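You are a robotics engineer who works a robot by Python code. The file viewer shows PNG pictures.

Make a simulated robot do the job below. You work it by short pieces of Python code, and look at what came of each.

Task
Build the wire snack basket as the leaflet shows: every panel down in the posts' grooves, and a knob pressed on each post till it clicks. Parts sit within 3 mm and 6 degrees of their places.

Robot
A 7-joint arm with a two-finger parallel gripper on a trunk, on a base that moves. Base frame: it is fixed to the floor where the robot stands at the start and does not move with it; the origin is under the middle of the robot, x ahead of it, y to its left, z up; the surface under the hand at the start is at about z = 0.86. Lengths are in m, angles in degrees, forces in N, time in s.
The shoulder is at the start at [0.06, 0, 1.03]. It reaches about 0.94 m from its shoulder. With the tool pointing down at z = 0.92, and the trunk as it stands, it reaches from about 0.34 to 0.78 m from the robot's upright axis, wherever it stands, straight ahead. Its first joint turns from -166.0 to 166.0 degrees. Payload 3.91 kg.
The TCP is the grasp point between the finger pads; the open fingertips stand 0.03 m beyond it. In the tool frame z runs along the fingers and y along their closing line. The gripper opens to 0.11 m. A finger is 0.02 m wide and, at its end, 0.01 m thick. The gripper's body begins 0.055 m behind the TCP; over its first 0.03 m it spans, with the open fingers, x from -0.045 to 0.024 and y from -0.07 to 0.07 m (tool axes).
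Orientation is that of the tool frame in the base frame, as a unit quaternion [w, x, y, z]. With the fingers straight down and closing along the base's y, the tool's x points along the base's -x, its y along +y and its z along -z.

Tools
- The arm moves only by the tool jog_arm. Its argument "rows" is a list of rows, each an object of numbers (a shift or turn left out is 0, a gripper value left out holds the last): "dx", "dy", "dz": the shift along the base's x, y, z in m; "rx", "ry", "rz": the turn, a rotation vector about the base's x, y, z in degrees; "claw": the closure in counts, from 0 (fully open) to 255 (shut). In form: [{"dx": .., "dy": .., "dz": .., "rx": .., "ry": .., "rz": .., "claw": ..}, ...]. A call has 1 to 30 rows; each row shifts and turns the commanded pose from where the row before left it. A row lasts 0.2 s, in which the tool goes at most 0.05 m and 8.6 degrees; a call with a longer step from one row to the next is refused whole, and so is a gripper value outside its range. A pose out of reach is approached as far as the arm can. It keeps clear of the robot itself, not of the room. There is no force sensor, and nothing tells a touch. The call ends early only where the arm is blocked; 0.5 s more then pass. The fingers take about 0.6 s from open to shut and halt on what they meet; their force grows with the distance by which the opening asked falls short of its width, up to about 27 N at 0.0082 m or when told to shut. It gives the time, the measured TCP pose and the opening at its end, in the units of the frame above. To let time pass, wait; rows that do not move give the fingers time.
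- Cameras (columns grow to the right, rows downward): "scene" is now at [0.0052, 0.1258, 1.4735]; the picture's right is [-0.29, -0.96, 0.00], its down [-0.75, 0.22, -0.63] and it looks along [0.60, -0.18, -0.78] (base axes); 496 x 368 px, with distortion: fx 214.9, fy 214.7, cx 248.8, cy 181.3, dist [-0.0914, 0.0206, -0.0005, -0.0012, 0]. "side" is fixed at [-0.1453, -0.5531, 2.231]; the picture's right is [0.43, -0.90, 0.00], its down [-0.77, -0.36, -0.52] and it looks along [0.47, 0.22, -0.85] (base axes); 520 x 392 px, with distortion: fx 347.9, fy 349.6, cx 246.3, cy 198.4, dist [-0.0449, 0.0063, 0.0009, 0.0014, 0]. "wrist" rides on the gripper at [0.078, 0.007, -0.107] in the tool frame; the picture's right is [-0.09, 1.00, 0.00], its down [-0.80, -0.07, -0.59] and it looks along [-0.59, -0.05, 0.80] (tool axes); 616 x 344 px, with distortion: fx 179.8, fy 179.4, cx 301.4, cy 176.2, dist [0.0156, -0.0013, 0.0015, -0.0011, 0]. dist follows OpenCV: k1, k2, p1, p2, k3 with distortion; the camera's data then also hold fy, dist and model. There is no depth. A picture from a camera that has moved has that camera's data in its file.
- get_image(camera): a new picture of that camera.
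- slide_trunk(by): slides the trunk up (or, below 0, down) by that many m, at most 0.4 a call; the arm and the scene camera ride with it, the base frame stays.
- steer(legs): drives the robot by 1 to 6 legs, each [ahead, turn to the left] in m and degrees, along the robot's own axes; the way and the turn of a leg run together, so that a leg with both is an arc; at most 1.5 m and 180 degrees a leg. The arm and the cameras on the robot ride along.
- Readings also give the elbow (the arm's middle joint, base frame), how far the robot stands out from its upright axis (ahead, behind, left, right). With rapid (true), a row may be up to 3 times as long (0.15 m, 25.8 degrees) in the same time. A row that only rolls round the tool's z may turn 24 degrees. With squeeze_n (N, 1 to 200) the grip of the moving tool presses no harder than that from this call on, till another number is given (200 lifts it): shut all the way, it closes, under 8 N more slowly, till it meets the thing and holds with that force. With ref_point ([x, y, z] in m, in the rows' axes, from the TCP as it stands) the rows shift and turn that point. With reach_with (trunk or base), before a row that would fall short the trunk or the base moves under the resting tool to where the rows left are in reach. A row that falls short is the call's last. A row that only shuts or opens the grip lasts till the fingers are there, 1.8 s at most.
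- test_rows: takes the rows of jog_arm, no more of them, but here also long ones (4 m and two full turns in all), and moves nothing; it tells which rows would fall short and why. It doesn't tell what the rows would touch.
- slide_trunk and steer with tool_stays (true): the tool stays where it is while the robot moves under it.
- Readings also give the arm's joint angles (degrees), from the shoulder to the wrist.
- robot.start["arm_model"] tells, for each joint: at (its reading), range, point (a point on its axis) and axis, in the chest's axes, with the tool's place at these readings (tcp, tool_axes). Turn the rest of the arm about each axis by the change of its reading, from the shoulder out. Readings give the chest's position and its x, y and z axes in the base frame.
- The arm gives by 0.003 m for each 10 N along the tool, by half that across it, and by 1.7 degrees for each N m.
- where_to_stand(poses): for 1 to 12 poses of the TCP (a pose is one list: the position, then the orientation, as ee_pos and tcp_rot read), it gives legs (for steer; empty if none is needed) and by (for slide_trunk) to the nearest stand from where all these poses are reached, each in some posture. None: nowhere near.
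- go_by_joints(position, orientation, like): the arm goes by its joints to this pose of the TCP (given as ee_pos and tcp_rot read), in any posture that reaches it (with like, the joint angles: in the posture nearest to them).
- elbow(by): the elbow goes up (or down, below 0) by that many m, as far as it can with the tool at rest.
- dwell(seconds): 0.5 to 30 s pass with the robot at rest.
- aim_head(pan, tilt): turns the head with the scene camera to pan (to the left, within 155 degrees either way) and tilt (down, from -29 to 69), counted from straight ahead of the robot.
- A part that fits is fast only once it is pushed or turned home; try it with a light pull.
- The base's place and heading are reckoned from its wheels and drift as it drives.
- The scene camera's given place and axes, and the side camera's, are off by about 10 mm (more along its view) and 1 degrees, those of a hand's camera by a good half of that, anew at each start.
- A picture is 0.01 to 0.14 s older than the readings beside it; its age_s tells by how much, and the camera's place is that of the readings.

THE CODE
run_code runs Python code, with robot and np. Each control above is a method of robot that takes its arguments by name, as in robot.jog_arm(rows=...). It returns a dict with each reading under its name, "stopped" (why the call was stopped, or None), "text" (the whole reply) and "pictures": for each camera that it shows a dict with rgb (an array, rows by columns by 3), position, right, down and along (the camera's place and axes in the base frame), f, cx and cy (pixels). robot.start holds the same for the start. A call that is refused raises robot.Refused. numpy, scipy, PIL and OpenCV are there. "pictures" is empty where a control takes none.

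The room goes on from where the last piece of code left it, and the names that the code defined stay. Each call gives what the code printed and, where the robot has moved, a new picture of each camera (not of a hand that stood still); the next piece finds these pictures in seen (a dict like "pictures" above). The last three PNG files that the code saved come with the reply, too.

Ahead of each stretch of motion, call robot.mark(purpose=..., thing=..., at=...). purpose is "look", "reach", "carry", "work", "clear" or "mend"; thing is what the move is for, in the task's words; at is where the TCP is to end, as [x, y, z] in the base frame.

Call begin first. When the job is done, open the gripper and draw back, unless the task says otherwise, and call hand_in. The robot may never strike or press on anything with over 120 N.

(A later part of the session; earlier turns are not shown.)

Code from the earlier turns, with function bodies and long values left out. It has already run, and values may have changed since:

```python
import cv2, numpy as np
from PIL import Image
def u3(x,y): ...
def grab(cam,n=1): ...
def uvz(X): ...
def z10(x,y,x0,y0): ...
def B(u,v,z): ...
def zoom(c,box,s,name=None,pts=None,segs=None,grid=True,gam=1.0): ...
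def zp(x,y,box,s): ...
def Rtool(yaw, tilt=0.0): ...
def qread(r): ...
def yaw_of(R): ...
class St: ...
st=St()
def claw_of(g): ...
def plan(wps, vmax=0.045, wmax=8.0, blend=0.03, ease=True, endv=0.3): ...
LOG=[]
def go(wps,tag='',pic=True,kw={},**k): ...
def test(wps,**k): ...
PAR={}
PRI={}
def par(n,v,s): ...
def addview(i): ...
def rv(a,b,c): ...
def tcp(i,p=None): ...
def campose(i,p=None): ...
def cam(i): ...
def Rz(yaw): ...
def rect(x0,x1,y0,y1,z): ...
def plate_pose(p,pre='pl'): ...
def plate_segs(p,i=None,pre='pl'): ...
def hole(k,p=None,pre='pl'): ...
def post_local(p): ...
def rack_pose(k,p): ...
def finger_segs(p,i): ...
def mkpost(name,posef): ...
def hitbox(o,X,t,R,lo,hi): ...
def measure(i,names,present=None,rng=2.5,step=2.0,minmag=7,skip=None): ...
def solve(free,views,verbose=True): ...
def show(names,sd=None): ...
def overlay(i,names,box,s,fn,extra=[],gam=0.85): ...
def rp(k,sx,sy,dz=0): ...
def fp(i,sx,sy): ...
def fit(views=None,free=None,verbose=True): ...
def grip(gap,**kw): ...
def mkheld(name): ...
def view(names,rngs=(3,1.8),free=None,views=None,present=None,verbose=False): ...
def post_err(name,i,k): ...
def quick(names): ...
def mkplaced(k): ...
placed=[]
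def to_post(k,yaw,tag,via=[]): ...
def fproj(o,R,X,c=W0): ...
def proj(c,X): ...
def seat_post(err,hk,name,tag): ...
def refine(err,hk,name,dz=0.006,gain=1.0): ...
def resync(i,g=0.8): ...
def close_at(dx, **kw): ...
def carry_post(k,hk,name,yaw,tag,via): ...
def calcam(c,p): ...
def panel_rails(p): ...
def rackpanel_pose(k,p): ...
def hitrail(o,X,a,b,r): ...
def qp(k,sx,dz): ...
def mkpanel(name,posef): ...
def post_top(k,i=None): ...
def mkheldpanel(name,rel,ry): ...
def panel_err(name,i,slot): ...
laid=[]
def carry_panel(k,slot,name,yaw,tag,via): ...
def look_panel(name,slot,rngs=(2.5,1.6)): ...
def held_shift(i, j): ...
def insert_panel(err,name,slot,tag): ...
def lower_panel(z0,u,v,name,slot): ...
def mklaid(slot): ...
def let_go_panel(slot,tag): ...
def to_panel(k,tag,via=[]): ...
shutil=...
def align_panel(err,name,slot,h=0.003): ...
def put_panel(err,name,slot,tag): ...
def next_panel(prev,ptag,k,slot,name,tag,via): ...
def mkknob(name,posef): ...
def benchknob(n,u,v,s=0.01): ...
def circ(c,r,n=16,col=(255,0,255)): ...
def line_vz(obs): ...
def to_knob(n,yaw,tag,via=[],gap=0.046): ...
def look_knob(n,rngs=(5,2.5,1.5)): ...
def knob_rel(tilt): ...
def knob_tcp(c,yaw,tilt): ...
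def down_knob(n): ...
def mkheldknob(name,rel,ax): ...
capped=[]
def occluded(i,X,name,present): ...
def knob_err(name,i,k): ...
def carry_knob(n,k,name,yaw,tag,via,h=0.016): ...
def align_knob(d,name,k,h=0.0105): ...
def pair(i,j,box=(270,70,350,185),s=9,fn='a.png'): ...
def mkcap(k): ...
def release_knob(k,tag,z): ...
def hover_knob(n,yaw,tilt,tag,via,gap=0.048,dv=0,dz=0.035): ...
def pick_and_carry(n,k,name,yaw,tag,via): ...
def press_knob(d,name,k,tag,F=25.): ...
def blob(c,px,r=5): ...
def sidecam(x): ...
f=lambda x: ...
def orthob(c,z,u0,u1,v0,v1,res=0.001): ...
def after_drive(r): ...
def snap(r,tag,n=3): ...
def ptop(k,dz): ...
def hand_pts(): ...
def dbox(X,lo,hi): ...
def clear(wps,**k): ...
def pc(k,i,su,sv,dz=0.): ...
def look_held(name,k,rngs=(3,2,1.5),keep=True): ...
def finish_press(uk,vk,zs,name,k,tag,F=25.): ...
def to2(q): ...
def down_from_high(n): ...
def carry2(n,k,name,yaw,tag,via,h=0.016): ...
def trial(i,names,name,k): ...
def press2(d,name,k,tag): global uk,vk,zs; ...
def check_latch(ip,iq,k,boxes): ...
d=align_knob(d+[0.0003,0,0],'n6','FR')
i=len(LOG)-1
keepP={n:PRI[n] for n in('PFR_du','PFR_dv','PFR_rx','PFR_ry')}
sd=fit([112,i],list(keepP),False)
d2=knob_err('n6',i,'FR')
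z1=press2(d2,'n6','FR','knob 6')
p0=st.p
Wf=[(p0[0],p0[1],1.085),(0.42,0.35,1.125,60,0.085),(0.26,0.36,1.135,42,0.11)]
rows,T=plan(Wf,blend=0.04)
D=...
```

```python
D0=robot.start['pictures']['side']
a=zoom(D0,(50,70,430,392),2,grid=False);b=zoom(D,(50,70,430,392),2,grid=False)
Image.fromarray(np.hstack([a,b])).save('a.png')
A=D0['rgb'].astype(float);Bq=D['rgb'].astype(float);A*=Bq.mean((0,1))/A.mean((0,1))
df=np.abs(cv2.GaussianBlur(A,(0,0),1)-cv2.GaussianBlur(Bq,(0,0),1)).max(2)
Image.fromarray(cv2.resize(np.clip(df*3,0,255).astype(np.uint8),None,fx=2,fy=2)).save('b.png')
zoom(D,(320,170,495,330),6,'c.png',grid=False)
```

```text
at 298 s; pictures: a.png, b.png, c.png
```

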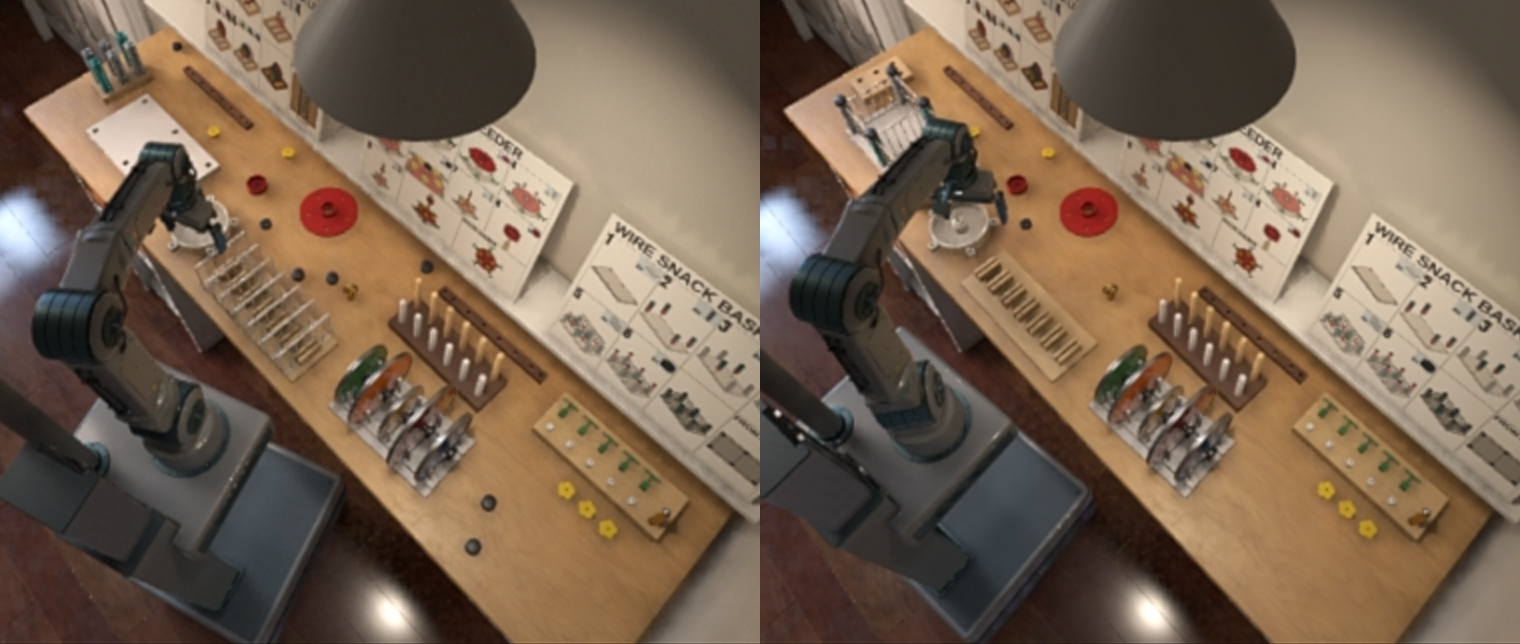

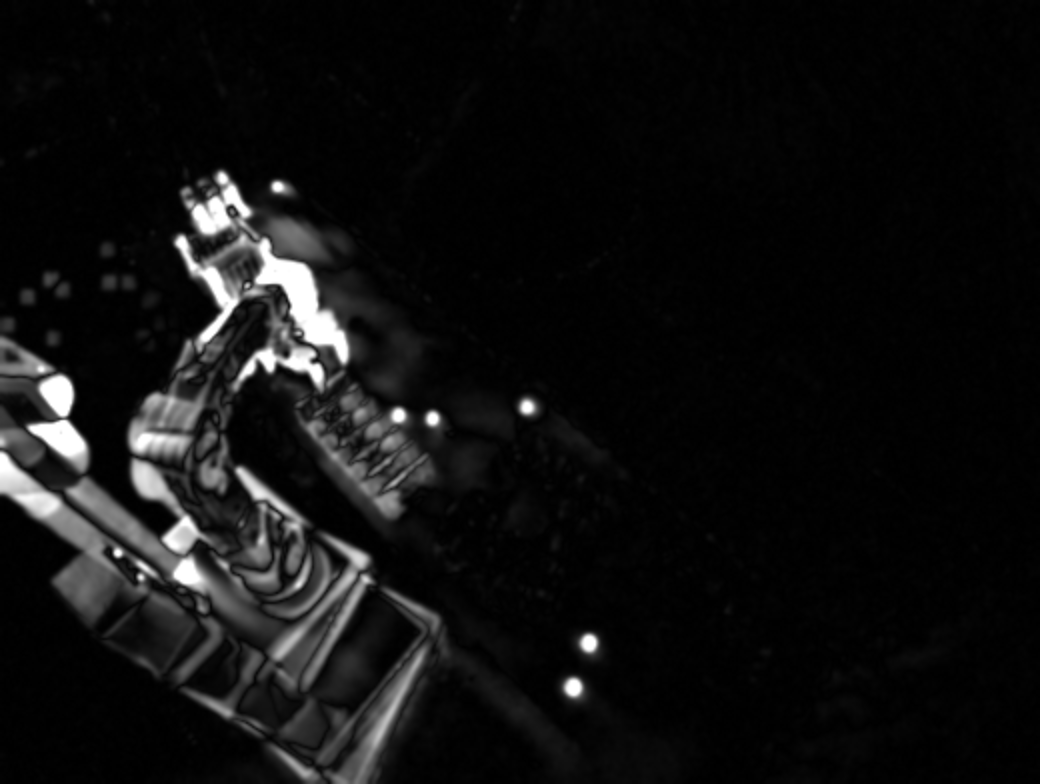

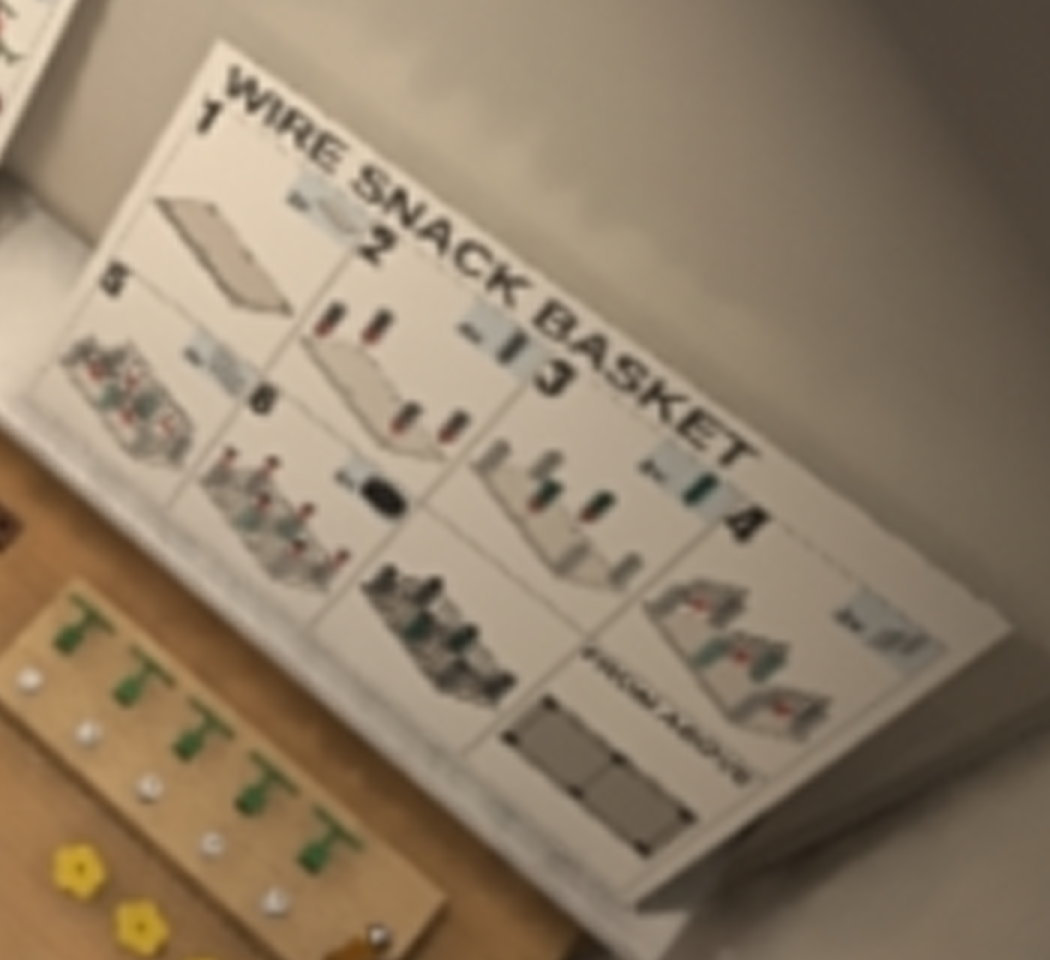

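Request:
hand_in()

```text
Handed in.
```

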